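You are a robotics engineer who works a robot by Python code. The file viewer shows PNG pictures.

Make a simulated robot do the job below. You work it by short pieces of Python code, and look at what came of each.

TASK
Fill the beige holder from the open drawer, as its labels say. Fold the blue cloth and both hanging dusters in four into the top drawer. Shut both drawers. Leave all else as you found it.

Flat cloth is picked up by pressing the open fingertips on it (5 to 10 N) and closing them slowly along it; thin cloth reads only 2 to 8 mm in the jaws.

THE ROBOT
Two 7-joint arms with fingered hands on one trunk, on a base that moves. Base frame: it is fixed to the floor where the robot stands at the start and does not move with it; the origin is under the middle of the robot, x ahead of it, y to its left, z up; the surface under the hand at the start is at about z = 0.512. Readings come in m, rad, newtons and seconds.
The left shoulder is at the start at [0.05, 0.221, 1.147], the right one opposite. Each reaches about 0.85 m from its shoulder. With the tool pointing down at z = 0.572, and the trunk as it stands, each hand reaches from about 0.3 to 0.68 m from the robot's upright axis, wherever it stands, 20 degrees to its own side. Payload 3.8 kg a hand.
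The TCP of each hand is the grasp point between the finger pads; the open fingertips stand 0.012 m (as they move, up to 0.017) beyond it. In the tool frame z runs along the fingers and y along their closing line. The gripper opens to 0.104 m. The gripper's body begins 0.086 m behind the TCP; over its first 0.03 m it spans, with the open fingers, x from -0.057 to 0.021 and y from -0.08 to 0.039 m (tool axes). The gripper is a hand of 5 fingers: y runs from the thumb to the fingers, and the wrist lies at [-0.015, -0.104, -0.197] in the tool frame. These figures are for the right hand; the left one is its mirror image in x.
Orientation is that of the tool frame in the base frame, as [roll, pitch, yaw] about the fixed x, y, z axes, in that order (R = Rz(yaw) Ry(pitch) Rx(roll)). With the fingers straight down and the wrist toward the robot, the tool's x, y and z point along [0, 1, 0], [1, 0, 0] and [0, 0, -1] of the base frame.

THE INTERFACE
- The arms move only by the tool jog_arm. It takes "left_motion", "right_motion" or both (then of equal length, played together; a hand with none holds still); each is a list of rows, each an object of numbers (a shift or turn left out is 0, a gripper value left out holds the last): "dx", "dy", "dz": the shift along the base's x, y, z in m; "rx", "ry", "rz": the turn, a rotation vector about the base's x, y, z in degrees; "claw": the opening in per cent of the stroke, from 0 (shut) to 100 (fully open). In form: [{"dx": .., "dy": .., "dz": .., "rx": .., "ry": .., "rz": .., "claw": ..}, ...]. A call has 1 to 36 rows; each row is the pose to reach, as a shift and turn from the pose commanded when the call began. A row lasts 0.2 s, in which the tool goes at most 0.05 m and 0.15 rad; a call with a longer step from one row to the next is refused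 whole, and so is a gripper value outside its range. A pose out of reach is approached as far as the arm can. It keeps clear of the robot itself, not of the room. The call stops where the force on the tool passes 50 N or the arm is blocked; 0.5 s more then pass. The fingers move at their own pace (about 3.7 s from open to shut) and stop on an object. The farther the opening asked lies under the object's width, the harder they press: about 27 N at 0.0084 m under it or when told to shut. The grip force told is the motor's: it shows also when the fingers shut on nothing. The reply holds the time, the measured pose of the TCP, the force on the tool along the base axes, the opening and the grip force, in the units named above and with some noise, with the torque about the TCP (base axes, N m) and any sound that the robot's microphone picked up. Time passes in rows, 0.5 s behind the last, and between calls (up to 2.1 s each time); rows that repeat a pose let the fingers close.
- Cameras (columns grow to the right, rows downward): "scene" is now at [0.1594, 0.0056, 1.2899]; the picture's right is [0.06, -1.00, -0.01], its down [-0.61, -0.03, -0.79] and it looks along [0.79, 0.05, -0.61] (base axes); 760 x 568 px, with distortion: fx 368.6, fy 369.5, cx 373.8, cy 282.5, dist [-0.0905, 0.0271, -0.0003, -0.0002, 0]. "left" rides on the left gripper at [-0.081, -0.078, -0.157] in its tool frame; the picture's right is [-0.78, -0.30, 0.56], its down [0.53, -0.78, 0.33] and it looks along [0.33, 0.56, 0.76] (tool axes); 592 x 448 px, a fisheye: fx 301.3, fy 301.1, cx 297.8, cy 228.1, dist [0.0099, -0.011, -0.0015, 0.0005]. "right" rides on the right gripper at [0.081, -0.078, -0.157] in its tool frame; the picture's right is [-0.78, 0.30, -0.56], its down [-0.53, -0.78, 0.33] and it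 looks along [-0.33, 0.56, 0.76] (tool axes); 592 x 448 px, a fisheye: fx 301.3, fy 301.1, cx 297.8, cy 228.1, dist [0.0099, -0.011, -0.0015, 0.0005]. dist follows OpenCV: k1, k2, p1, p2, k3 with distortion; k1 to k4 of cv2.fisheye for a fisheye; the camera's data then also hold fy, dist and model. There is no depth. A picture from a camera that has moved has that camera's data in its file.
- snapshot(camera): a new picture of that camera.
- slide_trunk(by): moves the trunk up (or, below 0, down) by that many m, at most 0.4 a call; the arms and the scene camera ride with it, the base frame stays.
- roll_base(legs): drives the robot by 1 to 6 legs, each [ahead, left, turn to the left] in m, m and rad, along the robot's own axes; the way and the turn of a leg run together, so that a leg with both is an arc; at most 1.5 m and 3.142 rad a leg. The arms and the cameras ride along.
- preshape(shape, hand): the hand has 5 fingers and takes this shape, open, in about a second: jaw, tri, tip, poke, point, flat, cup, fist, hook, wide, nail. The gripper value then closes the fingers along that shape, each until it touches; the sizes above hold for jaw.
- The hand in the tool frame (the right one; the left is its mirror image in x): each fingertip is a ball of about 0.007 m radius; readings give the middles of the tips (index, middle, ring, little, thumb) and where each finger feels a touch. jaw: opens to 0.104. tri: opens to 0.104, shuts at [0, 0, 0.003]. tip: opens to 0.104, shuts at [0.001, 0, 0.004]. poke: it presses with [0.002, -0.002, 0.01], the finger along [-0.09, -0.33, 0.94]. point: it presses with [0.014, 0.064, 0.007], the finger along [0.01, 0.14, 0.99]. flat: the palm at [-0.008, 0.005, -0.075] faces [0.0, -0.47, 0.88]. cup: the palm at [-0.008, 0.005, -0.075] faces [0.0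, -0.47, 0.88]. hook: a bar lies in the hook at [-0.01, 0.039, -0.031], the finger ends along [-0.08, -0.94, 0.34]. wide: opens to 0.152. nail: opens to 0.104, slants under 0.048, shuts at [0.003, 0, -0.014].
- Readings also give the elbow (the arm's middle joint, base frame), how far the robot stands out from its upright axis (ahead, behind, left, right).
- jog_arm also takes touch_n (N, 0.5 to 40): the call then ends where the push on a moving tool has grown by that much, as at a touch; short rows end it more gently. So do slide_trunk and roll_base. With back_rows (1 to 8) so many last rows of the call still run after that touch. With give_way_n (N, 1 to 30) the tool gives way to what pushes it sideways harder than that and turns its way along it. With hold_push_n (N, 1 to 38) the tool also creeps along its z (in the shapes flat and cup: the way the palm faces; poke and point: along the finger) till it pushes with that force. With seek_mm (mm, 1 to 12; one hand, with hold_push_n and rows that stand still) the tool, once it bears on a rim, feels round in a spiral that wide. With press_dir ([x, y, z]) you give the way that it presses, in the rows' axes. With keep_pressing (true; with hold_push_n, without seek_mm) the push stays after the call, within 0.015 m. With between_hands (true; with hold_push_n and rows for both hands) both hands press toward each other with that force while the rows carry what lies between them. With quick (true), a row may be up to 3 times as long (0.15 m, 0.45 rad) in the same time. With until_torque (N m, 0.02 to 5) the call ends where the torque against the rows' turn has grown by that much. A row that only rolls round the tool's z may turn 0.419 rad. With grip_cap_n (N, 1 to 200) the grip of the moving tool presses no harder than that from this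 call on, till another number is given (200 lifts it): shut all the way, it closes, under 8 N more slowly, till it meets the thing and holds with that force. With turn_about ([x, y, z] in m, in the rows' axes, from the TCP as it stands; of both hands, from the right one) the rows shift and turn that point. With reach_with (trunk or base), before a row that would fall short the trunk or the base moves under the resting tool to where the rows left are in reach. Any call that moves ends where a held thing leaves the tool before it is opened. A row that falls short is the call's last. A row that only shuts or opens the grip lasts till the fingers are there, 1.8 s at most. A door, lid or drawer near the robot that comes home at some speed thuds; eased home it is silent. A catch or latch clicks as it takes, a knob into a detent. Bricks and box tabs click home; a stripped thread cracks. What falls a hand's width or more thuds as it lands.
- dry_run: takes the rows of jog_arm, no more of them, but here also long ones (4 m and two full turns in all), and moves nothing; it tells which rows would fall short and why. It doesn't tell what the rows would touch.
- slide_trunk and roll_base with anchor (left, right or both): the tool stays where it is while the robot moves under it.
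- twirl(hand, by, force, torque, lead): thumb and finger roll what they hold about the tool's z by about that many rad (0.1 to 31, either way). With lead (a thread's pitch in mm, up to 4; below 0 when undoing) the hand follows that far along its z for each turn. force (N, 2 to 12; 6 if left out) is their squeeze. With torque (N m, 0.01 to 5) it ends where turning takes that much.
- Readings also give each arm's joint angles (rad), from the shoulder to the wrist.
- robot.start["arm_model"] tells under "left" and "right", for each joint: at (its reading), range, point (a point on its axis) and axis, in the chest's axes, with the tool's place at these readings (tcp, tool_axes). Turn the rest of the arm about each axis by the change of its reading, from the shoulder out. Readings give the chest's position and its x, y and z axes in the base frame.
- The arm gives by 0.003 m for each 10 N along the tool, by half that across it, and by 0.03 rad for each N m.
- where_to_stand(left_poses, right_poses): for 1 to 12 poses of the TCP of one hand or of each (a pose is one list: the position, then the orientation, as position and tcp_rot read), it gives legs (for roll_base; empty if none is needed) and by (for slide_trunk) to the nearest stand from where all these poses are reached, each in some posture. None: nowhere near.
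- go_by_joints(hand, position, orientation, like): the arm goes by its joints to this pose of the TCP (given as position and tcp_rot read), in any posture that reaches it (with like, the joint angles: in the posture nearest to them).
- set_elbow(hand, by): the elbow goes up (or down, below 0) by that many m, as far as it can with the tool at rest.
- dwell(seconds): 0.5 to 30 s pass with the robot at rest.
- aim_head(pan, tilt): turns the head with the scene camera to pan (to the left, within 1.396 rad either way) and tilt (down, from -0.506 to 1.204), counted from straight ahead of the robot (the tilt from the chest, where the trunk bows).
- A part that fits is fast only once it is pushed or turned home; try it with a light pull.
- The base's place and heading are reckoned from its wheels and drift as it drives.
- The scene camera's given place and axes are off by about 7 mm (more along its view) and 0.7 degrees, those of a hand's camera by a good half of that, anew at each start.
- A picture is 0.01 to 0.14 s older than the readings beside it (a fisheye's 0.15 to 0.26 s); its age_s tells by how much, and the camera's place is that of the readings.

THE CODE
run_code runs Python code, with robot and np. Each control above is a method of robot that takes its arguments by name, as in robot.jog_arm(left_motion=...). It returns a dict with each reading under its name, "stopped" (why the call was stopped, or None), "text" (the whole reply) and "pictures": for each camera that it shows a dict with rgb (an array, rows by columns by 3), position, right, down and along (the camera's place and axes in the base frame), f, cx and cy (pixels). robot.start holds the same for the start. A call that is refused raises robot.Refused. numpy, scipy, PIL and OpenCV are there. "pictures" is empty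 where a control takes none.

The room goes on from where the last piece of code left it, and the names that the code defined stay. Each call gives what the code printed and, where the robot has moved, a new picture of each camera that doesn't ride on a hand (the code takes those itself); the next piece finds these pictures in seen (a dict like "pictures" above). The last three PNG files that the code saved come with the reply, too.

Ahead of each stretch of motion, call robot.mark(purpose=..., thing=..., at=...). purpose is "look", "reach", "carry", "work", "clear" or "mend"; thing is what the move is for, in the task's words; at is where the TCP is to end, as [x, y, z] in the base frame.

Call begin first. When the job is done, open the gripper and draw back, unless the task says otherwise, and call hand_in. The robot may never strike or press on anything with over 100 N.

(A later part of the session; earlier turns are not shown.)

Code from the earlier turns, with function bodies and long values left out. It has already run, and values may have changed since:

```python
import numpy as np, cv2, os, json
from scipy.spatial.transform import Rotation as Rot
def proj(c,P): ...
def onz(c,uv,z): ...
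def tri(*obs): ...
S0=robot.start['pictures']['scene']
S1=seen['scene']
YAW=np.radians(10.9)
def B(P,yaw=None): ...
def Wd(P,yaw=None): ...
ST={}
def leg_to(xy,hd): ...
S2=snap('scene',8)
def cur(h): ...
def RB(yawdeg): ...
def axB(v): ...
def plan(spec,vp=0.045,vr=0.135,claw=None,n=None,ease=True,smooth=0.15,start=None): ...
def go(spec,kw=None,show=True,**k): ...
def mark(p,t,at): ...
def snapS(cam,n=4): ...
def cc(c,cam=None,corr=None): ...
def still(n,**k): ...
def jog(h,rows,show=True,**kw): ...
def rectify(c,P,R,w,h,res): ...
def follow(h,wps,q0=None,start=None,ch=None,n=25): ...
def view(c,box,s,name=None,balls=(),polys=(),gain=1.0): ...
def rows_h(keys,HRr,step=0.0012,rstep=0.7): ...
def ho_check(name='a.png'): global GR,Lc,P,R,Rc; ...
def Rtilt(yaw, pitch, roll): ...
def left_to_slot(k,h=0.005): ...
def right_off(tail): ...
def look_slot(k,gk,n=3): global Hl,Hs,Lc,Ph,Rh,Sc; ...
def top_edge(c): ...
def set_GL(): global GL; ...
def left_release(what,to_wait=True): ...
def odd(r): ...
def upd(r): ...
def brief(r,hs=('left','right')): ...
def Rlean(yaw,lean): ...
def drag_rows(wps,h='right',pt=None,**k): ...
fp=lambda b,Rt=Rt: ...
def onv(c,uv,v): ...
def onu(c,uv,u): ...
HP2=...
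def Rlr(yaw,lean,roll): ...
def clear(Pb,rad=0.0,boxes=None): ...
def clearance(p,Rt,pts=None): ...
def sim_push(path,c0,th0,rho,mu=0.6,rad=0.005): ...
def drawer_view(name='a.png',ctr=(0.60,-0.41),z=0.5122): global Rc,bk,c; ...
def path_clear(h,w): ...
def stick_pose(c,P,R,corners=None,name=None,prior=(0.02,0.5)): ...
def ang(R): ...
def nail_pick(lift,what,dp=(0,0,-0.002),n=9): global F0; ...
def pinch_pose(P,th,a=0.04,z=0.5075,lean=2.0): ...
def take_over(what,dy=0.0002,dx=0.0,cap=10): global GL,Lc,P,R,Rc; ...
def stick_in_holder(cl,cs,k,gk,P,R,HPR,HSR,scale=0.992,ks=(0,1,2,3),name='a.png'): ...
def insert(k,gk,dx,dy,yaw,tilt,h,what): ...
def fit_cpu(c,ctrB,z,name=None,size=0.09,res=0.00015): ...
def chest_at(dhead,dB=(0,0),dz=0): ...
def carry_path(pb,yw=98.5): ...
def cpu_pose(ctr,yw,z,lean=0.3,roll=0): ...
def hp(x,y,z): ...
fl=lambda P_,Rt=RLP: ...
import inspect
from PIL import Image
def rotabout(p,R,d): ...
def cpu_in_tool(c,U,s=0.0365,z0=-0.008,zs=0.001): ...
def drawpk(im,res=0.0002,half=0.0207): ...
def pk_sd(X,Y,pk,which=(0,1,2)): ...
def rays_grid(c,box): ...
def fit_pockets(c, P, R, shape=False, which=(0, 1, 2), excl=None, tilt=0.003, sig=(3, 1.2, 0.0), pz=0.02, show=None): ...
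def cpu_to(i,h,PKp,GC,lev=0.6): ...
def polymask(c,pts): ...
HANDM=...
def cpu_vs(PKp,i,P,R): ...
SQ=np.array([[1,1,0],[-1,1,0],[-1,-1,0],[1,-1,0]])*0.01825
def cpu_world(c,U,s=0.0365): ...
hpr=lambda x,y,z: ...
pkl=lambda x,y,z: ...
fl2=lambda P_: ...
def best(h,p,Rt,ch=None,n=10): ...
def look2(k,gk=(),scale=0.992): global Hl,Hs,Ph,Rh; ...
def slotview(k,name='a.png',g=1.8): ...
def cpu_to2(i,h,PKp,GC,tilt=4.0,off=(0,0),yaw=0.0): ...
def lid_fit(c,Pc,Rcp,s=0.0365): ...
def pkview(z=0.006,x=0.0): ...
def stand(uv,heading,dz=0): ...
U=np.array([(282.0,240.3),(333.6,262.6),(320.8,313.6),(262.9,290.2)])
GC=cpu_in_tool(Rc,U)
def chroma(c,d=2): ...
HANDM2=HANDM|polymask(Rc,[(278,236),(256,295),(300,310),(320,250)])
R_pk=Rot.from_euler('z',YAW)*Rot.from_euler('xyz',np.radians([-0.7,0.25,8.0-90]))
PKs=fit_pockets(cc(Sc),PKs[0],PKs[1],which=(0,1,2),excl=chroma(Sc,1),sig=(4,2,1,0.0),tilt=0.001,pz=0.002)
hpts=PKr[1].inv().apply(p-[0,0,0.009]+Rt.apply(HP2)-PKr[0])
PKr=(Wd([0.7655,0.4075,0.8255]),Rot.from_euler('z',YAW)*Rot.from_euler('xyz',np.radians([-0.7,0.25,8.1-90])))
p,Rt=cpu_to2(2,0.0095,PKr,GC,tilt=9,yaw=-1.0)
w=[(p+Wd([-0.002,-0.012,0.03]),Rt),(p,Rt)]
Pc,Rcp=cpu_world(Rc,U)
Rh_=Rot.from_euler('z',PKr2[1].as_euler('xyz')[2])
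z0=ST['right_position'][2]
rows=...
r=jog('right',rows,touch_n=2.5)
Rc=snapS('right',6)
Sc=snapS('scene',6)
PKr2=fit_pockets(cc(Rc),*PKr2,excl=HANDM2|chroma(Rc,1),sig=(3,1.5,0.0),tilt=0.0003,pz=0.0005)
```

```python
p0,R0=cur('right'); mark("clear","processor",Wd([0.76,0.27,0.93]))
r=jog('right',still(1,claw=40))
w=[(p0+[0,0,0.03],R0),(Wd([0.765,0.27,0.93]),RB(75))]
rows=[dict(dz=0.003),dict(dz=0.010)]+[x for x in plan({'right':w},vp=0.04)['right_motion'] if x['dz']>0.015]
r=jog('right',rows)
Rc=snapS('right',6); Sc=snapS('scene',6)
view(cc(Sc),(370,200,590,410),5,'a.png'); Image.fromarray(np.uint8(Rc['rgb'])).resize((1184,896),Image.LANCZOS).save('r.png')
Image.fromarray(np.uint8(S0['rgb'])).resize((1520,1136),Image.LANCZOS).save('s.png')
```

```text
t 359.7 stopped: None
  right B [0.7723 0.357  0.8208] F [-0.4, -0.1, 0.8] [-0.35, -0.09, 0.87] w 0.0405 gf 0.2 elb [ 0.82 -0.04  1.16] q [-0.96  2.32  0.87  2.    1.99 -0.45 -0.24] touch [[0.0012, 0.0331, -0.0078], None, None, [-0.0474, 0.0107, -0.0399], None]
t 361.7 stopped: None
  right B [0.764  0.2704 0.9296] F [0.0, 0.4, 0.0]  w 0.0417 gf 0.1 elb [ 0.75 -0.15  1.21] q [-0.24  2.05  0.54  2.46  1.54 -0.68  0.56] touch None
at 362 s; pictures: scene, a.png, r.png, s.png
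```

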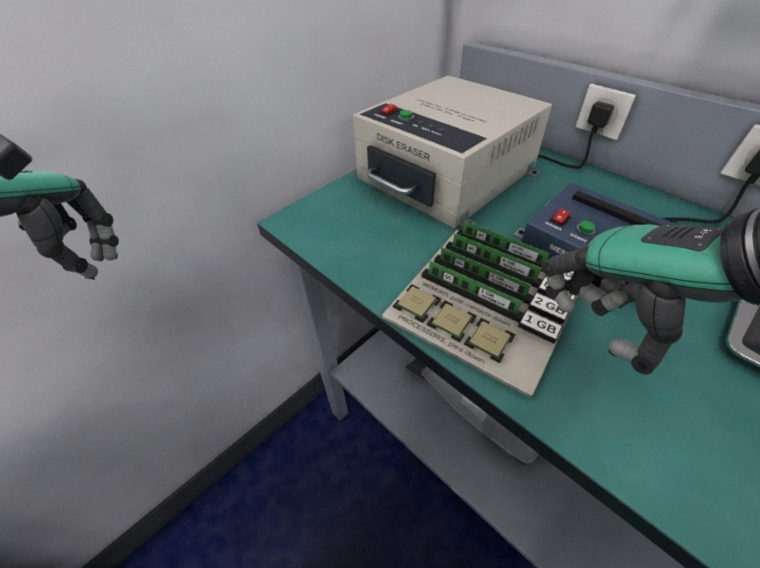

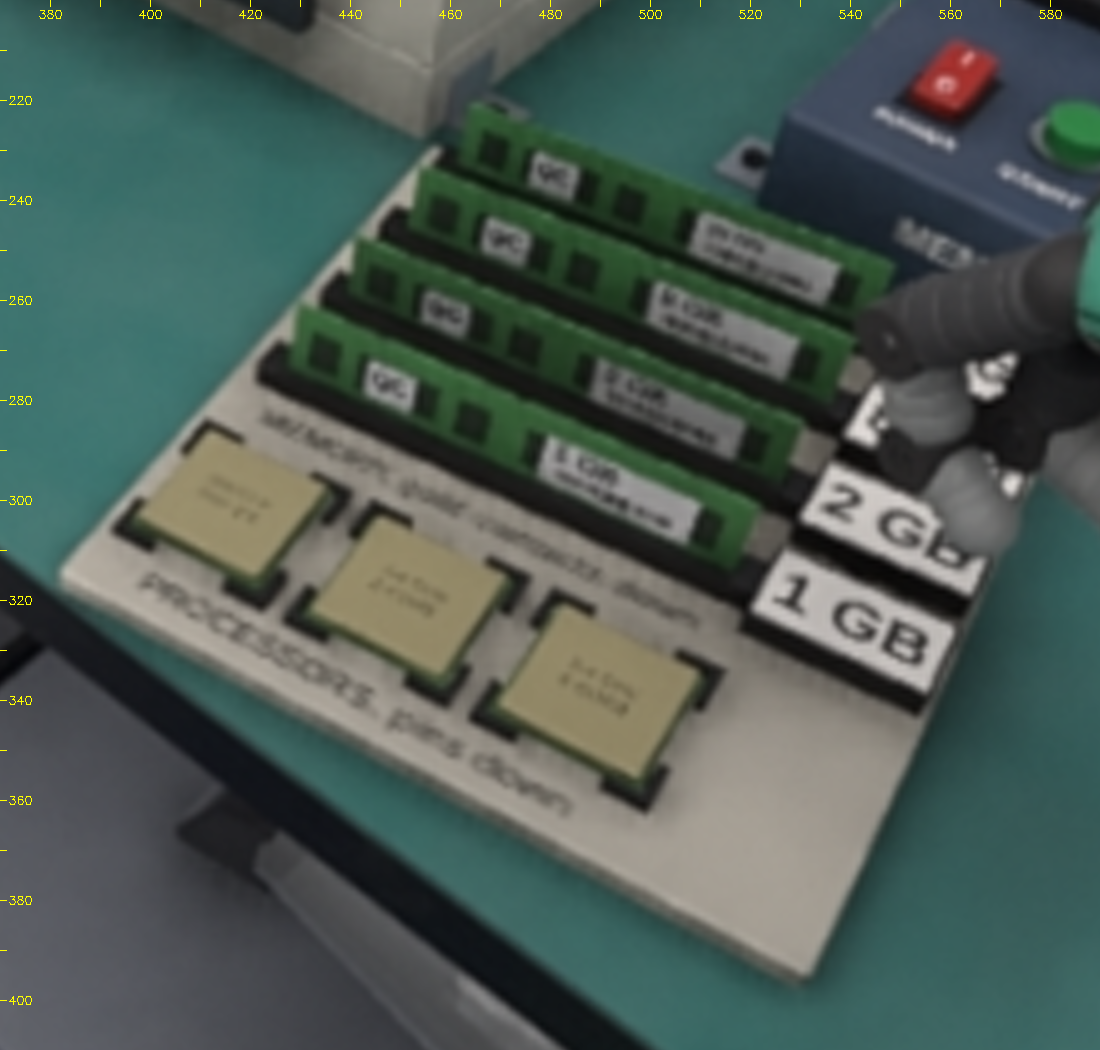

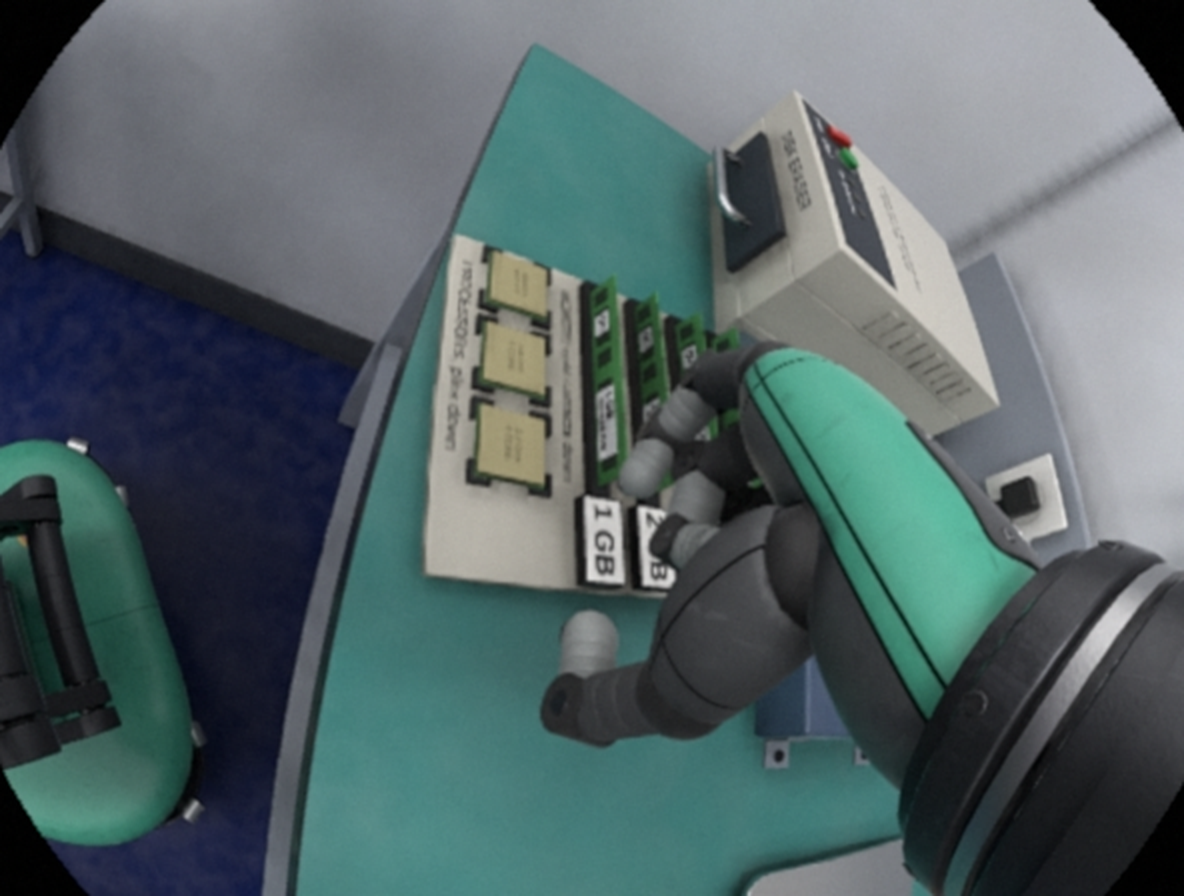

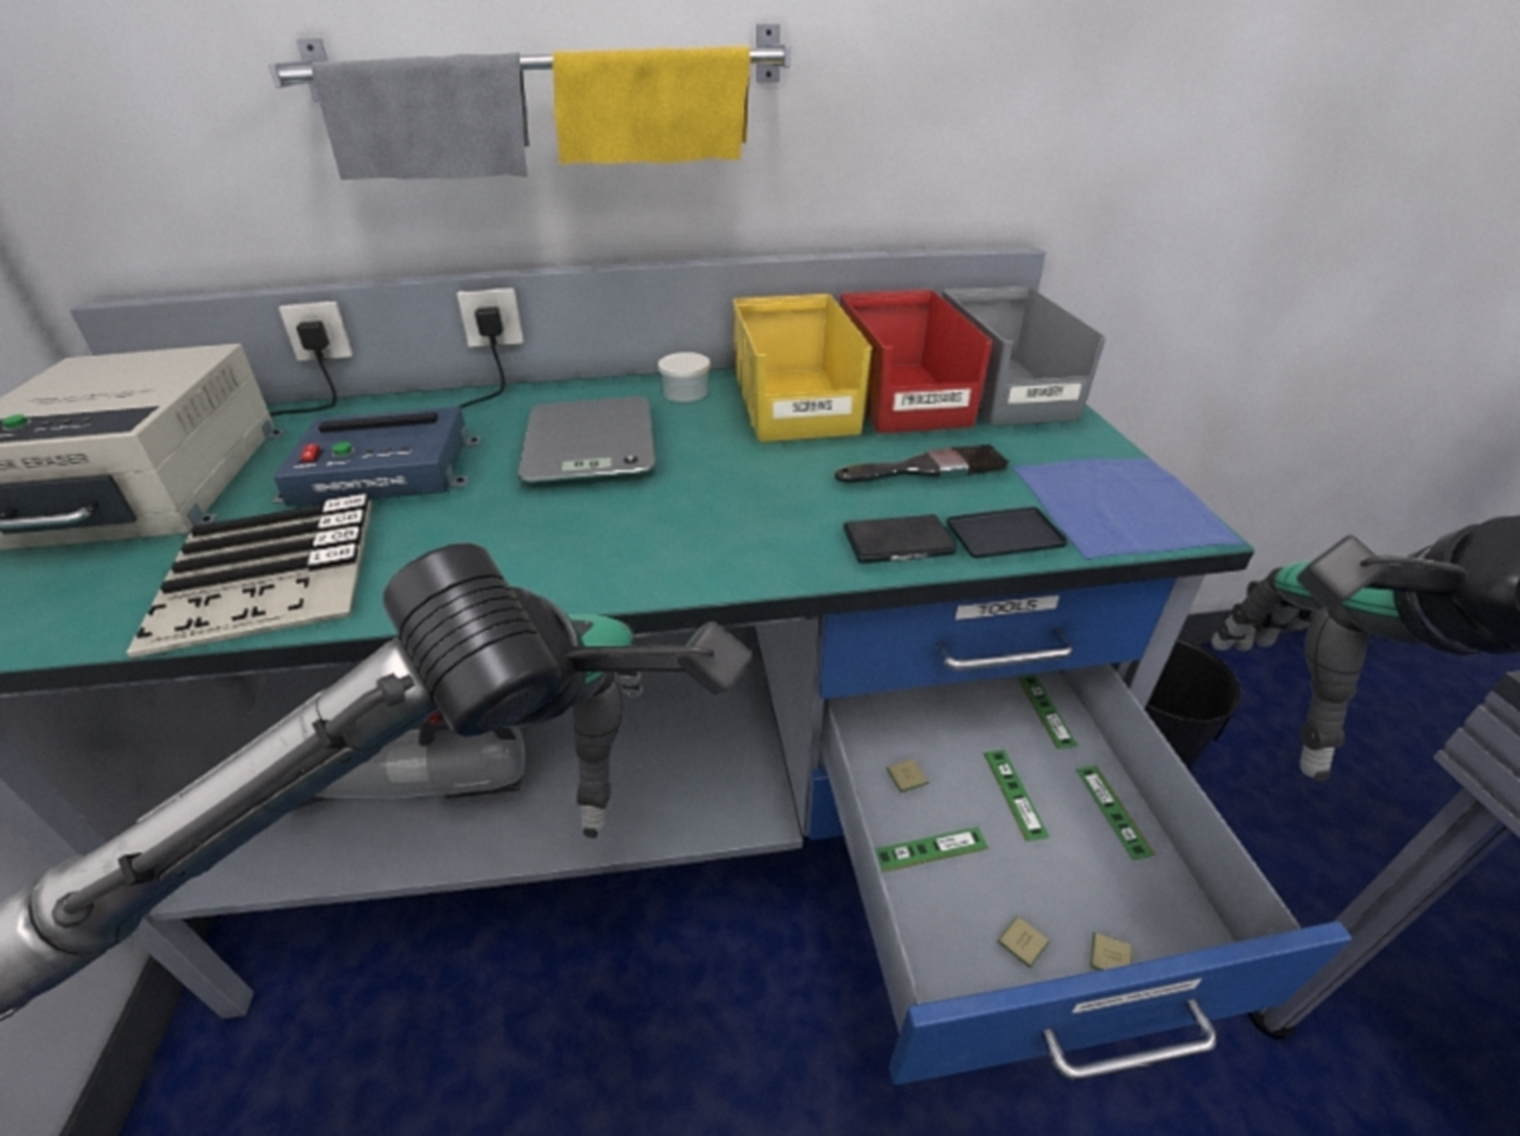

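```python
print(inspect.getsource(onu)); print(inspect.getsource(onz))
view(S0,(120,0,420,110),5,'a.png',gain=1.1); view(S0,(400,190,650,310),6,'b.png',gain=1.1)
print(B(S0['position']))
for nm,uv in dict(gTL=(157,31),gTR=(260,26),gBL=(171,89.5),gBR=(263.5,88),yTL=(277,25.5),yTR=(374,23.5),yBL=(280,82),yBR=(370,79.5),brL=(155,24),brR=(384,16)).items():
    print(nm,[B(onu(S0,uv,u)).round(3) for u in (1.2,1.25,1.3)])
print('back edge',[B(onz(S0,uv,0.825)).round(3) for uv in ((200,195),(300,189),(350,186))])
print('blue',[B(onz(S0,uv,0.827)).round(3) for uv in ((508,233),(574,229.5),(622,270),(543,279))],'bench corner',B(onz(S0,(626,273),0.825)))
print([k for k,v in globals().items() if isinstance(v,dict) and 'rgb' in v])
```

```text
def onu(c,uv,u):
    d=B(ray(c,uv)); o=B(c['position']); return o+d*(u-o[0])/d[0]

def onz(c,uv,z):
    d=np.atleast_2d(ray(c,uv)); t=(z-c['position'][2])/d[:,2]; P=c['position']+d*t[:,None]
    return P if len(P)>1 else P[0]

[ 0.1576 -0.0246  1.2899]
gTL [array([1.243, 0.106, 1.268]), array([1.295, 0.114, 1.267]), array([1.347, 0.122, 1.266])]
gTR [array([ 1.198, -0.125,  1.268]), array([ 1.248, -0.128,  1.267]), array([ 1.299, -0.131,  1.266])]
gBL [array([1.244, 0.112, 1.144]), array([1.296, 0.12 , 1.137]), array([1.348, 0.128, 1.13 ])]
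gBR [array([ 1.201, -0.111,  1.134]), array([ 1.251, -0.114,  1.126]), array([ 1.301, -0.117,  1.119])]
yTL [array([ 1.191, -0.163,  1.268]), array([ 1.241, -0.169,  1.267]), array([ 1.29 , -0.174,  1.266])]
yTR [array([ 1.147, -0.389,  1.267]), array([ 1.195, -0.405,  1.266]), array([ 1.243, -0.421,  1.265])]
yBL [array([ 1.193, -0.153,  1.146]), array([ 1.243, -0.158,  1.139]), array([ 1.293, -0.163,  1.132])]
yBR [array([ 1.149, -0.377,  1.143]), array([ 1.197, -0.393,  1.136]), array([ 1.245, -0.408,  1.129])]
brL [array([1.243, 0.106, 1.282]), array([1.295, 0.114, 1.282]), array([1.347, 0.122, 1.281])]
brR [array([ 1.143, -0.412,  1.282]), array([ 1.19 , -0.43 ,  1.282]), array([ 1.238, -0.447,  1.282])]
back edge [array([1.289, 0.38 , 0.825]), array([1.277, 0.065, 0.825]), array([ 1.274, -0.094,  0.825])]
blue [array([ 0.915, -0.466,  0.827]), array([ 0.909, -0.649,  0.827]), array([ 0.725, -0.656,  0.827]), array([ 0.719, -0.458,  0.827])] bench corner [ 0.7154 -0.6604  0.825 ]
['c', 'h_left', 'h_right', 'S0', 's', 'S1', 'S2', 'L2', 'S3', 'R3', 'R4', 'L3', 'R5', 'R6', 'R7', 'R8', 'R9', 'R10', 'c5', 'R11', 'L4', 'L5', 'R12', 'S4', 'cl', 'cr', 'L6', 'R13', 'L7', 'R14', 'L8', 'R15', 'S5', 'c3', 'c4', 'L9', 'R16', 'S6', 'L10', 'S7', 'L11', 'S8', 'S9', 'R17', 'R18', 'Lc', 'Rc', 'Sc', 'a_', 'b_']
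at 362 s; pictures: a.png, b.png
```

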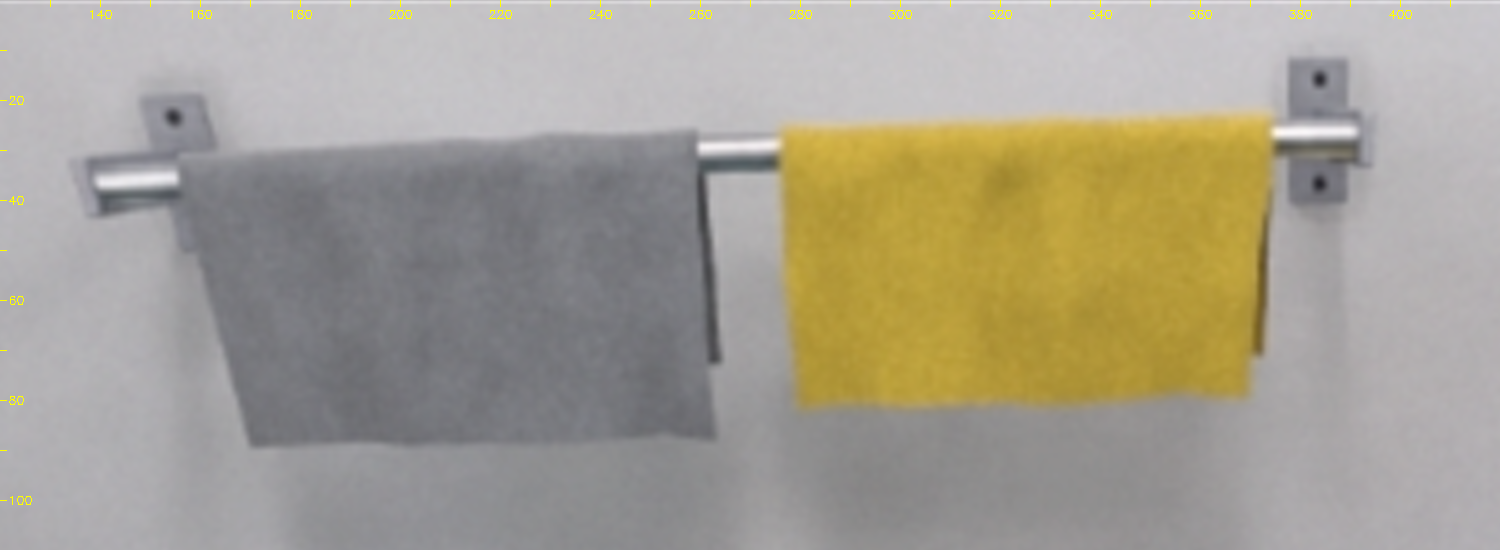

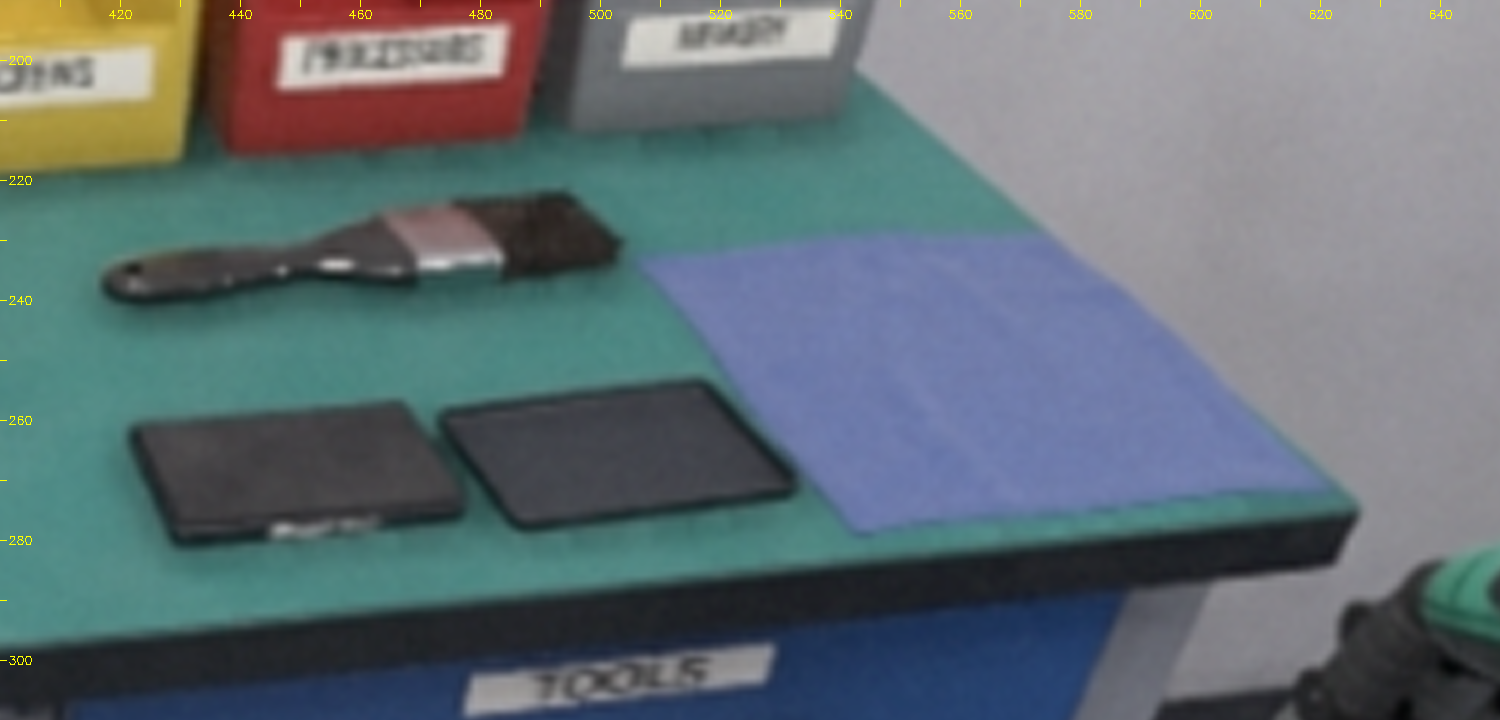

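```python
for nm,uv in dict(gTL=(156,31),gTR=(259.5,26),gBL=(170,89.3),gBR=(263,88),yTL=(276,25.5),yTR=(374.5,23),yBL=(279.5,81.8),yBR=(369.7,79.5),brL=(154.8,23.4),brR=(383.8,15.7),railR=(392,27.5),railL=(137,37)).items():
    print(nm,[onu(S0,uv,u).round(3) for u in (1.2,1.25,1.3)])
G=globals(); Pq=Wd([1.22,0.0,1.2]); good=[]
for k in [k for k,v in G.items() if isinstance(v,dict) and 'rgb' in v and 'position' in v]:
    c_=G[k]
    try:
        uv=proj(c_,Pq); H,W=c_['rgb'].shape[:2]
        if (Pq-c_['position'])@c_['along']>0 and 5<uv[0]<W-5 and 5<uv[1]<H-5: good.append(k); print(k,uv.round(0),B(c_['position']).round(2))
    except Exception as e: pass
Image.fromarray(np.uint8(S1['rgb'])).save('a.png'); Image.fromarray(np.uint8(S2['rgb'])).save('b.png')
```

```text
gTL [array([1.2  , 0.342, 1.268]), array([1.25 , 0.359, 1.267]), array([1.3  , 0.377, 1.266])]
gTR [array([1.2  , 0.105, 1.268]), array([1.25 , 0.112, 1.267]), array([1.3  , 0.118, 1.266])]
gBL [array([1.2  , 0.347, 1.144]), array([1.25 , 0.365, 1.137]), array([1.3  , 0.383, 1.13 ])]
gBR [array([1.2  , 0.119, 1.134]), array([1.25 , 0.126, 1.127]), array([1.3  , 0.133, 1.119])]
yTL [array([1.2  , 0.067, 1.268]), array([1.25 , 0.072, 1.267]), array([1.3  , 0.076, 1.266])]
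yTR [array([ 1.2  , -0.166,  1.268]), array([ 1.25 , -0.173,  1.267]), array([ 1.3  , -0.179,  1.266])]
yBL [array([1.2  , 0.076, 1.146]), array([1.25 , 0.081, 1.139]), array([1.3  , 0.086, 1.133])]
yBR [array([ 1.2  , -0.153,  1.143]), array([ 1.25 , -0.159,  1.136]), array([ 1.3  , -0.165,  1.129])]
brL [array([1.2  , 0.34 , 1.283]), array([1.25 , 0.357, 1.283]), array([1.3  , 0.374, 1.283])]
brR [array([ 1.2  , -0.188,  1.283]), array([ 1.25 , -0.196,  1.283]), array([ 1.3  , -0.204,  1.282])]
railR [array([ 1.2  , -0.209,  1.258]), array([ 1.25 , -0.218,  1.257]), array([ 1.3  , -0.226,  1.255])]
railL [array([1.2  , 0.388, 1.259]), array([1.25 , 0.408, 1.257]), array([1.3  , 0.427, 1.256])]
S0 [308.  56.] [ 0.16 -0.02  1.29]
at 362 s; pictures: a.png, b.png
```

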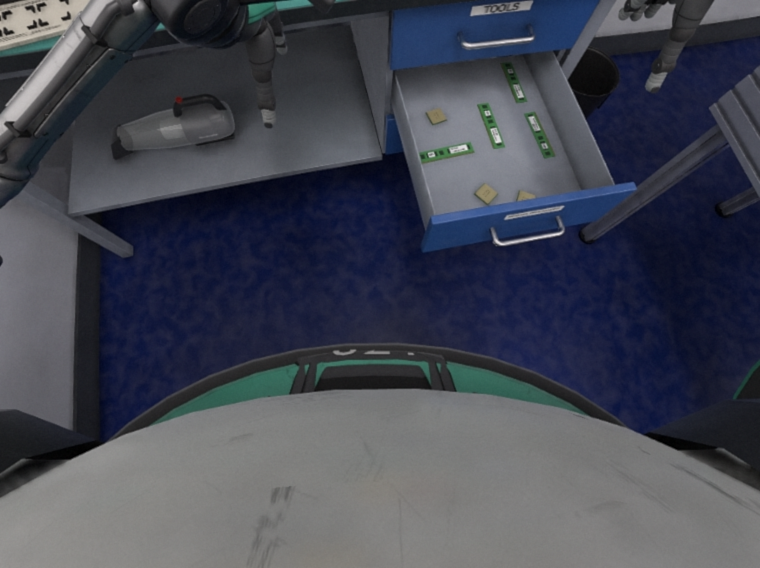

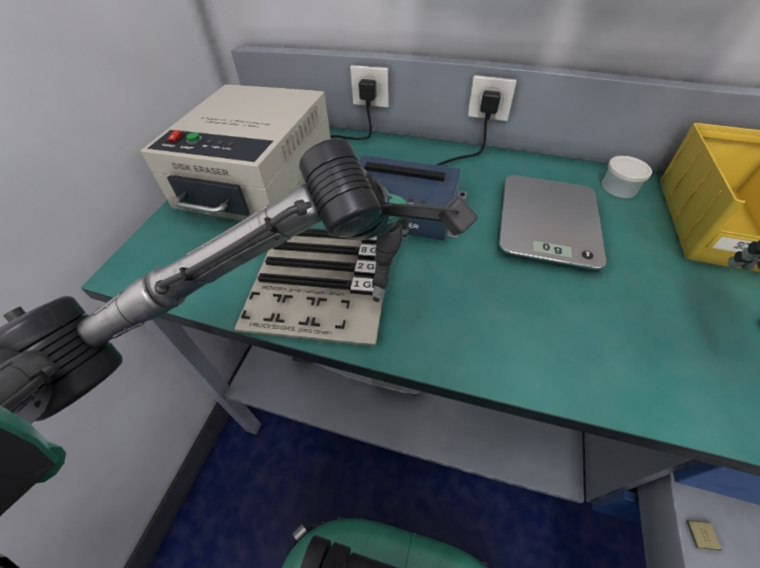

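```python
mark("reach","hanging grey duster",Wd([1.2,0.125,1.26]))
r=upd(robot.slide_trunk(by=0.17)); brief(r)
r=upd(robot.roll_base(legs=[leg_to(Wd([0.385,0.09,0])[:2],YAW)])); brief(r); print(r['robot x, y, heading'],B(r['chest position']),r['trunk travel left (down, up)'])
r=upd(robot.aim_head(pan=0.0,tilt=0.68))
Sc=snapS('scene',6); SD0=Sc; Image.fromarray(np.uint8(Sc['rgb'])).resize((1520,1136),Image.LANCZOS).save('s.png'); print(B(Sc['position']),axB(Sc['along']))
```

```text
t 364.3 stopped: None
  left B [0.4769 0.7147 1.1189] F [0.3, 0.1, 0.1]  w 0.0155 gf 0.0 elb [0.07 0.57 1.33] q [ 0.8   1.82 -0.72  2.18  1.34 -1.02  0.74] touch None
  right B [0.7648 0.2699 1.0987] F [0.2, 0.3, 0.0]  w 0.0417 gf 0.1 elb [ 0.72 -0.14  1.42] q [-0.5   2.23  0.52  2.28  1.64 -0.52  0.48] touch None
t 366.6 stopped: None
  left B [0.7971 0.49   1.1192] F [0.2, 0.2, -0.1]  w 0.0155 gf 0.0 elb [0.38 0.6  1.33] q [ 0.8   1.82 -0.71  2.18  1.34 -1.02  0.74] touch None
  right B [ 0.7883 -0.0396  1.0998] F [0.7, 0.3, 0.4]  w 0.0417 gf 0.0 elb [ 0.53 -0.36  1.42] q [-0.5   2.22  0.52  2.28  1.64 -0.52  0.47] touch None
[0.3598, 0.16, 0.195] [0.3661 0.0878 1.2742] [-0.345, 0.111]
[0.4925 0.0881 1.4105] [ 0.7007  0.283  -0.6549]
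at 368 s; pictures: scene, s.png
```

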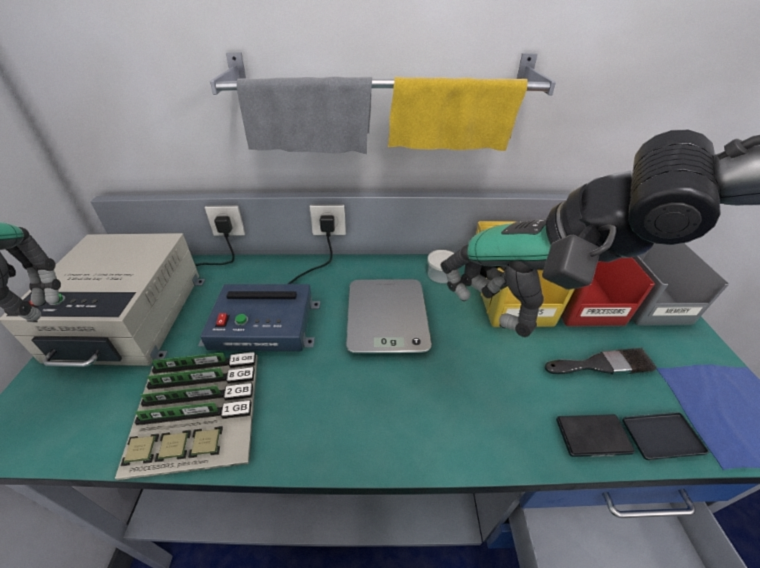

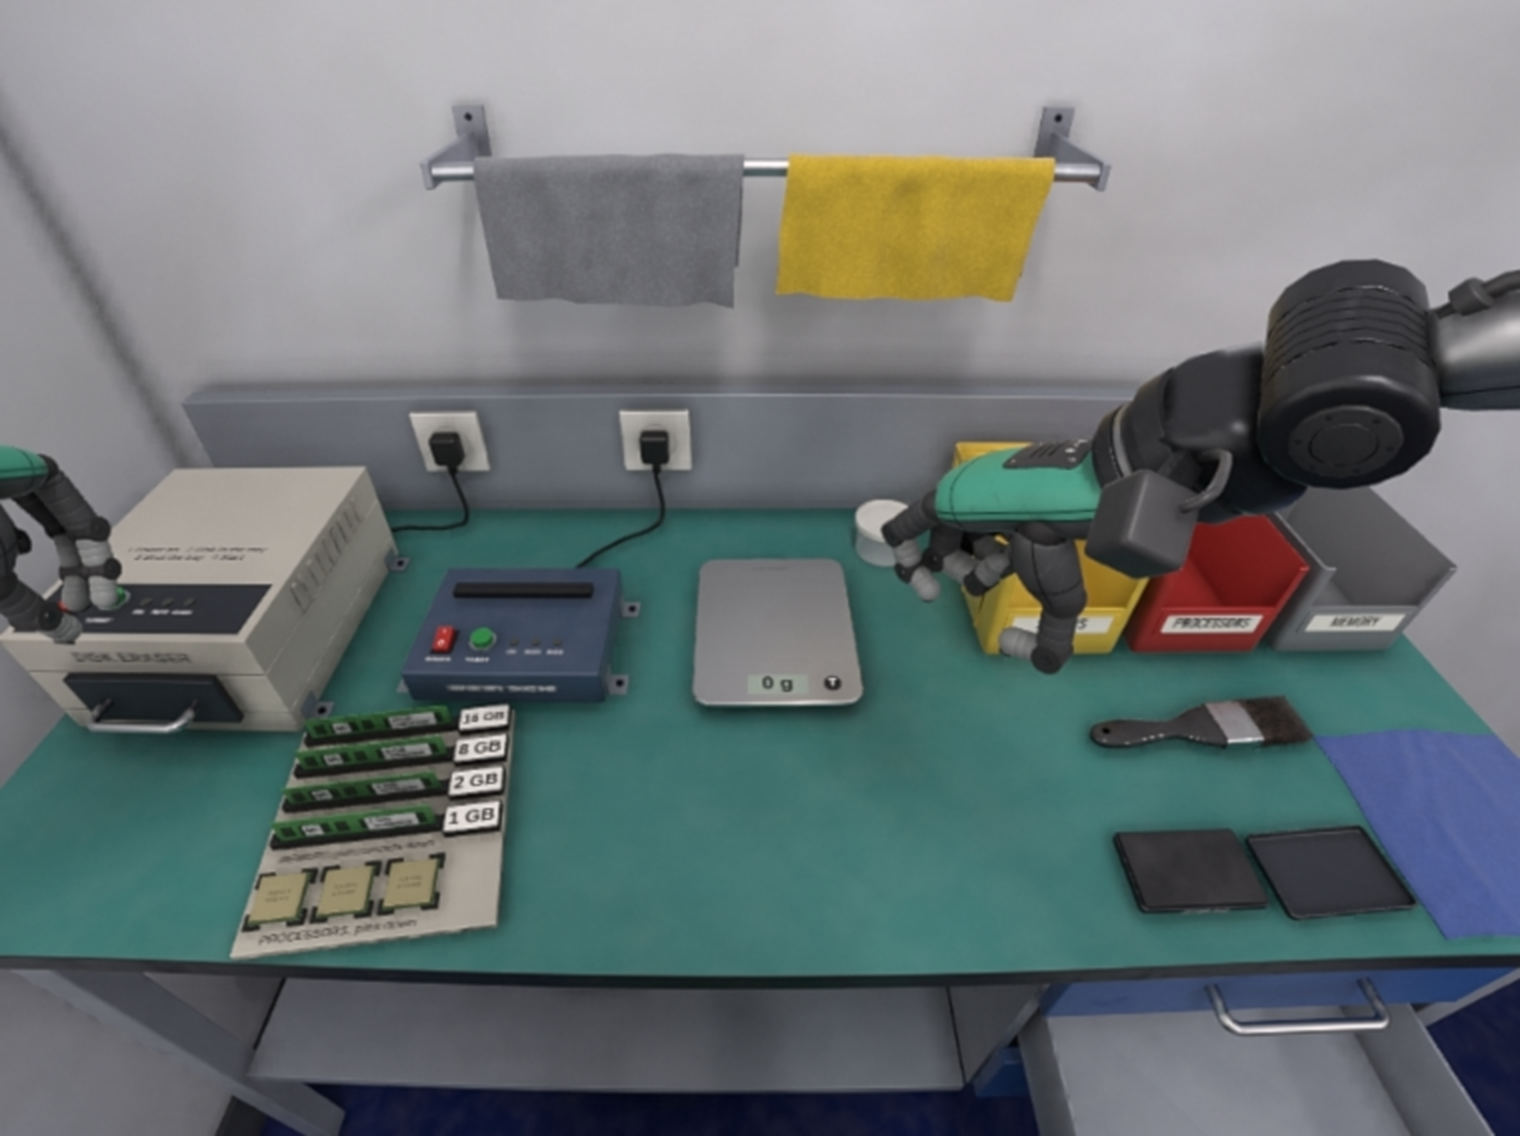

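```python
view(Sc,(200,40,400,165),7,'a.png',gain=1.1); view(Sc,(370,40,570,165),7,'b.png',gain=1.1)
Lc=snapS('left',3); Rc=snapS('right',3); Image.fromarray(np.hstack([np.uint8(Lc['rgb']),np.uint8(Rc['rgb'])])).save('c.png')
for nm,a0,a1 in [('gTL',(156,31),(237.5,78.8)),('gTR',(259.5,26),(372,77.5)),('gBL',(170,89.3),(248.5,149)),('gBR',(263,88),(367,153.5)),('gBRb',(264,72.5),(369.3,133)),('yTL',(276,25.5),(394.5,77.5)),('yTR',(374.5,23),(527,79)),('yBL',(279.5,81.8),(388.5,146.5)),('yBR',(369.7,79.5),(506,150.5)),('yBRb',(372.5,71),(511,138.5)),('scrL',(154.8,23.4),(234.3,58.7)),('scrR',(383.8,15.7),(529,59))]:
    Pt,e=tri((S0,a0),(Sc,a1)); print(nm,B(Pt).round(4),e)
```

```text
gTL [1.2093 0.3395 1.2685] [0.0051, 0.0051]
gTR [1.1753 0.0978 1.2718] [0.0052, 0.0052]
gBL [1.1918 0.3392 1.1458] [0.0047, 0.0047]
gBR [1.1676 0.1088 1.1417] [0.0064, 0.0064]
gBRb [1.1879 0.104  1.1735] [0.0059, 0.0059]
yTL [1.1714 0.0601 1.2721] [0.0056, 0.0056]
yTR [ 1.1702 -0.1652  1.2734] [0.0056, 0.0056]
yBL [1.1726 0.0681 1.1532] [0.0061, 0.0061]
yBR [ 1.1596 -0.1514  1.1529] [0.0055, 0.0055]
yBRb [ 1.1724 -0.1604  1.1707] [0.0059, 0.0059]
scrL [1.3296 0.3793 1.2827] [0.0052, 0.0052]
scrR [ 1.2863 -0.2048  1.2866] [0.005, 0.005]
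at 368 s; pictures: a.png, b.png, c.png
```

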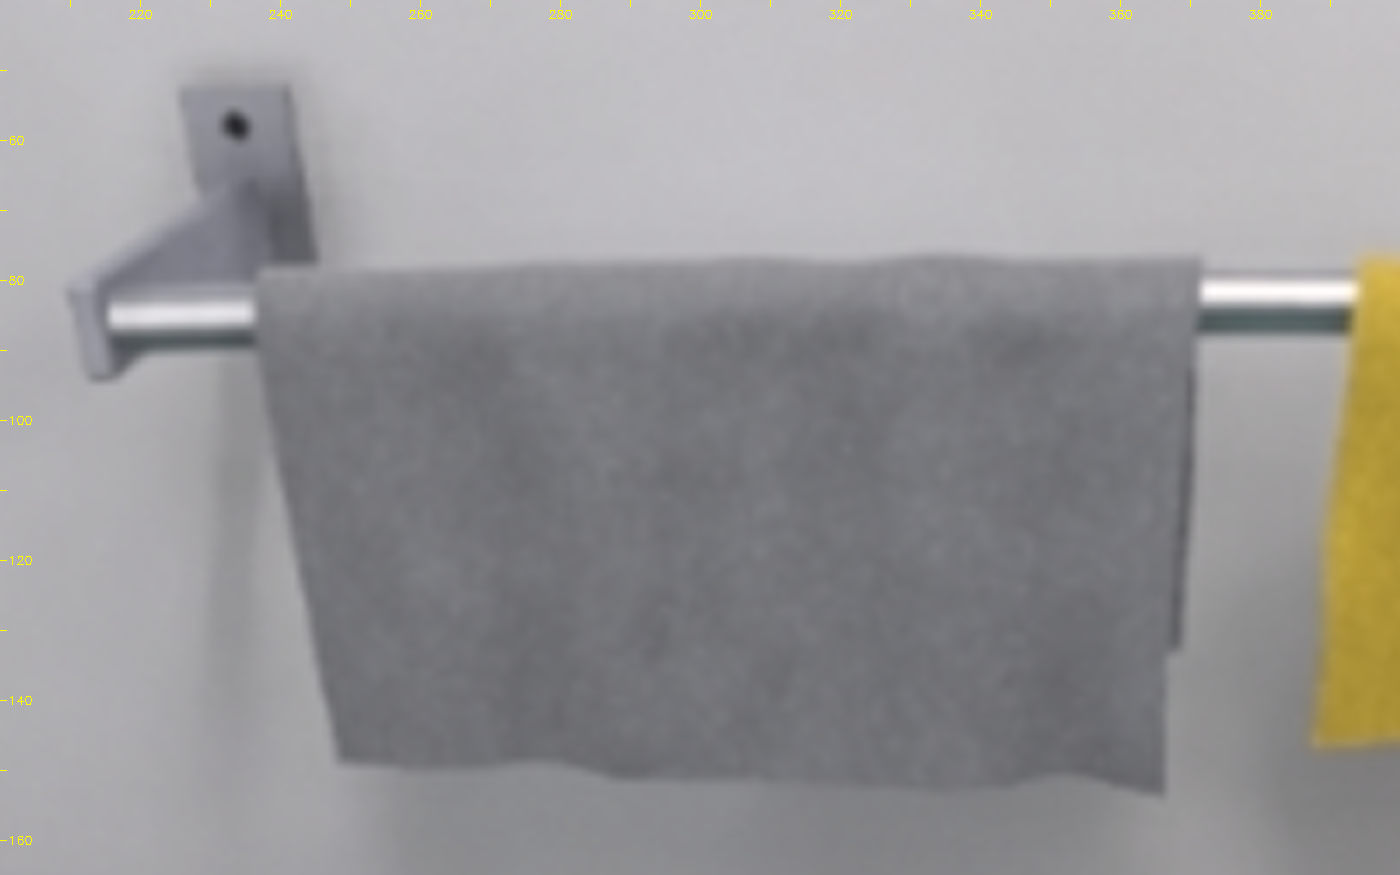

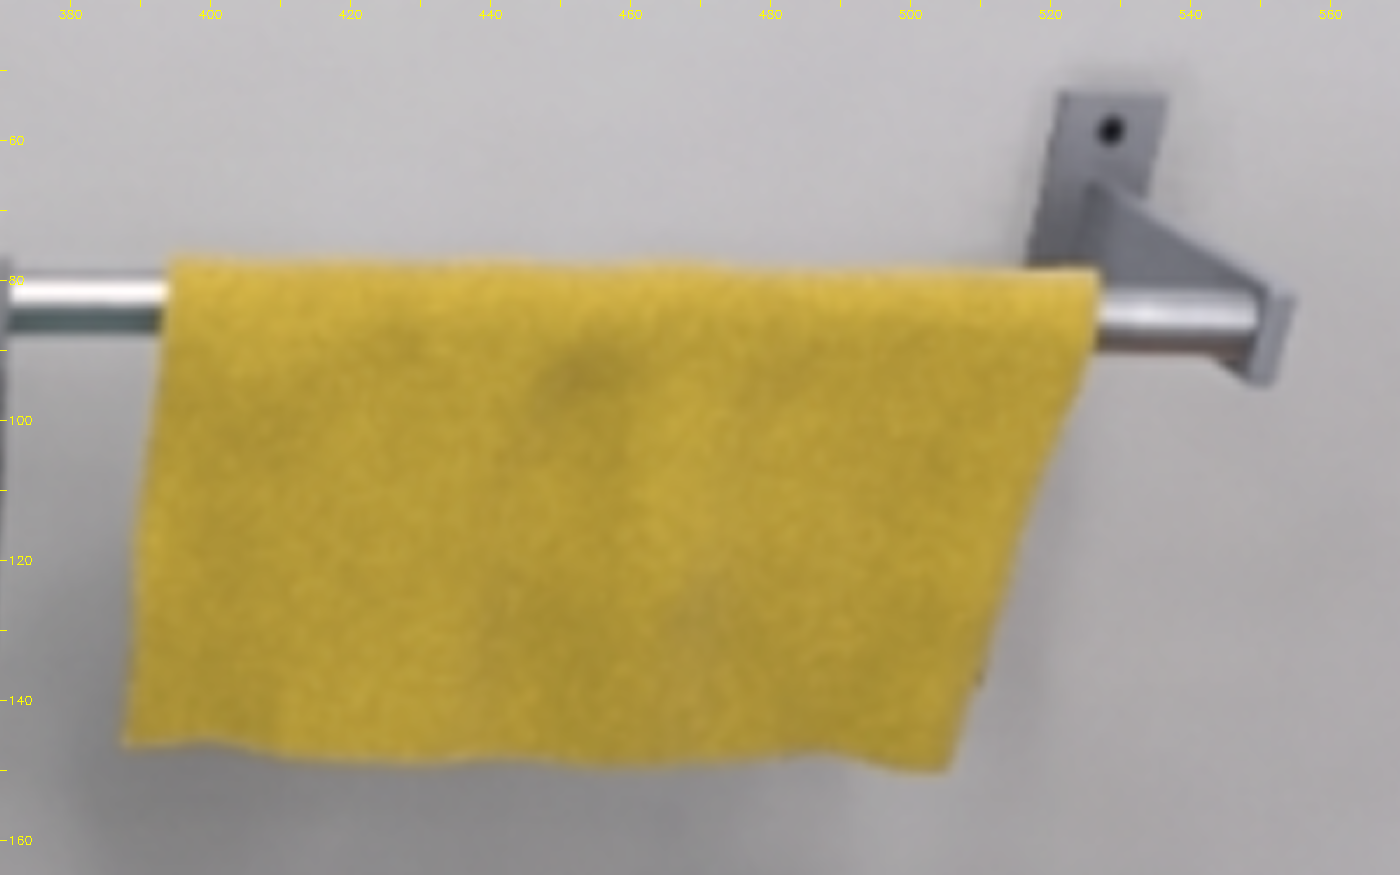

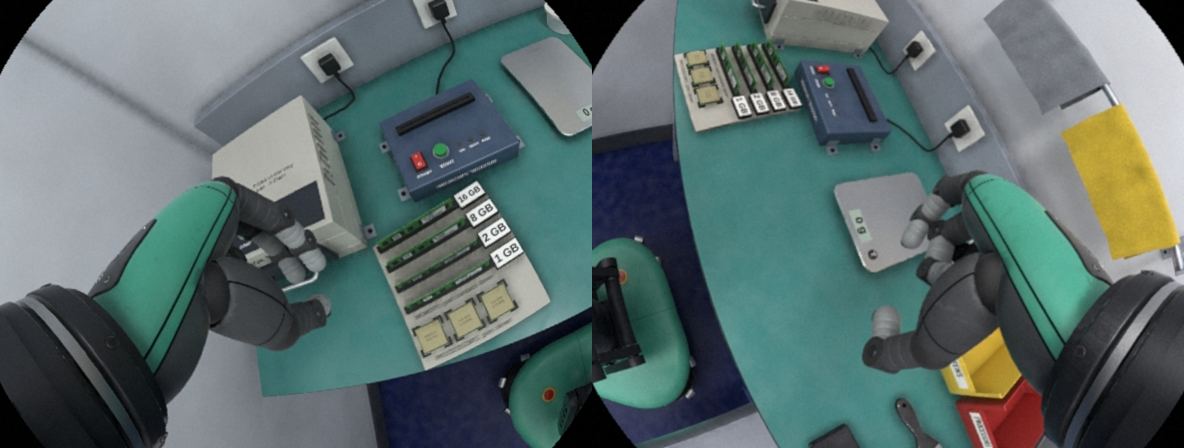

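```python
Rc=snapS('right',6); view(cc(Rc),(380,0,592,150),6,'a.png',gain=1.1); view(cc(Rc),(440,80,592,280),5,'b.png',gain=1.1)
```

```text
at 368 s; pictures: a.png, b.png
```

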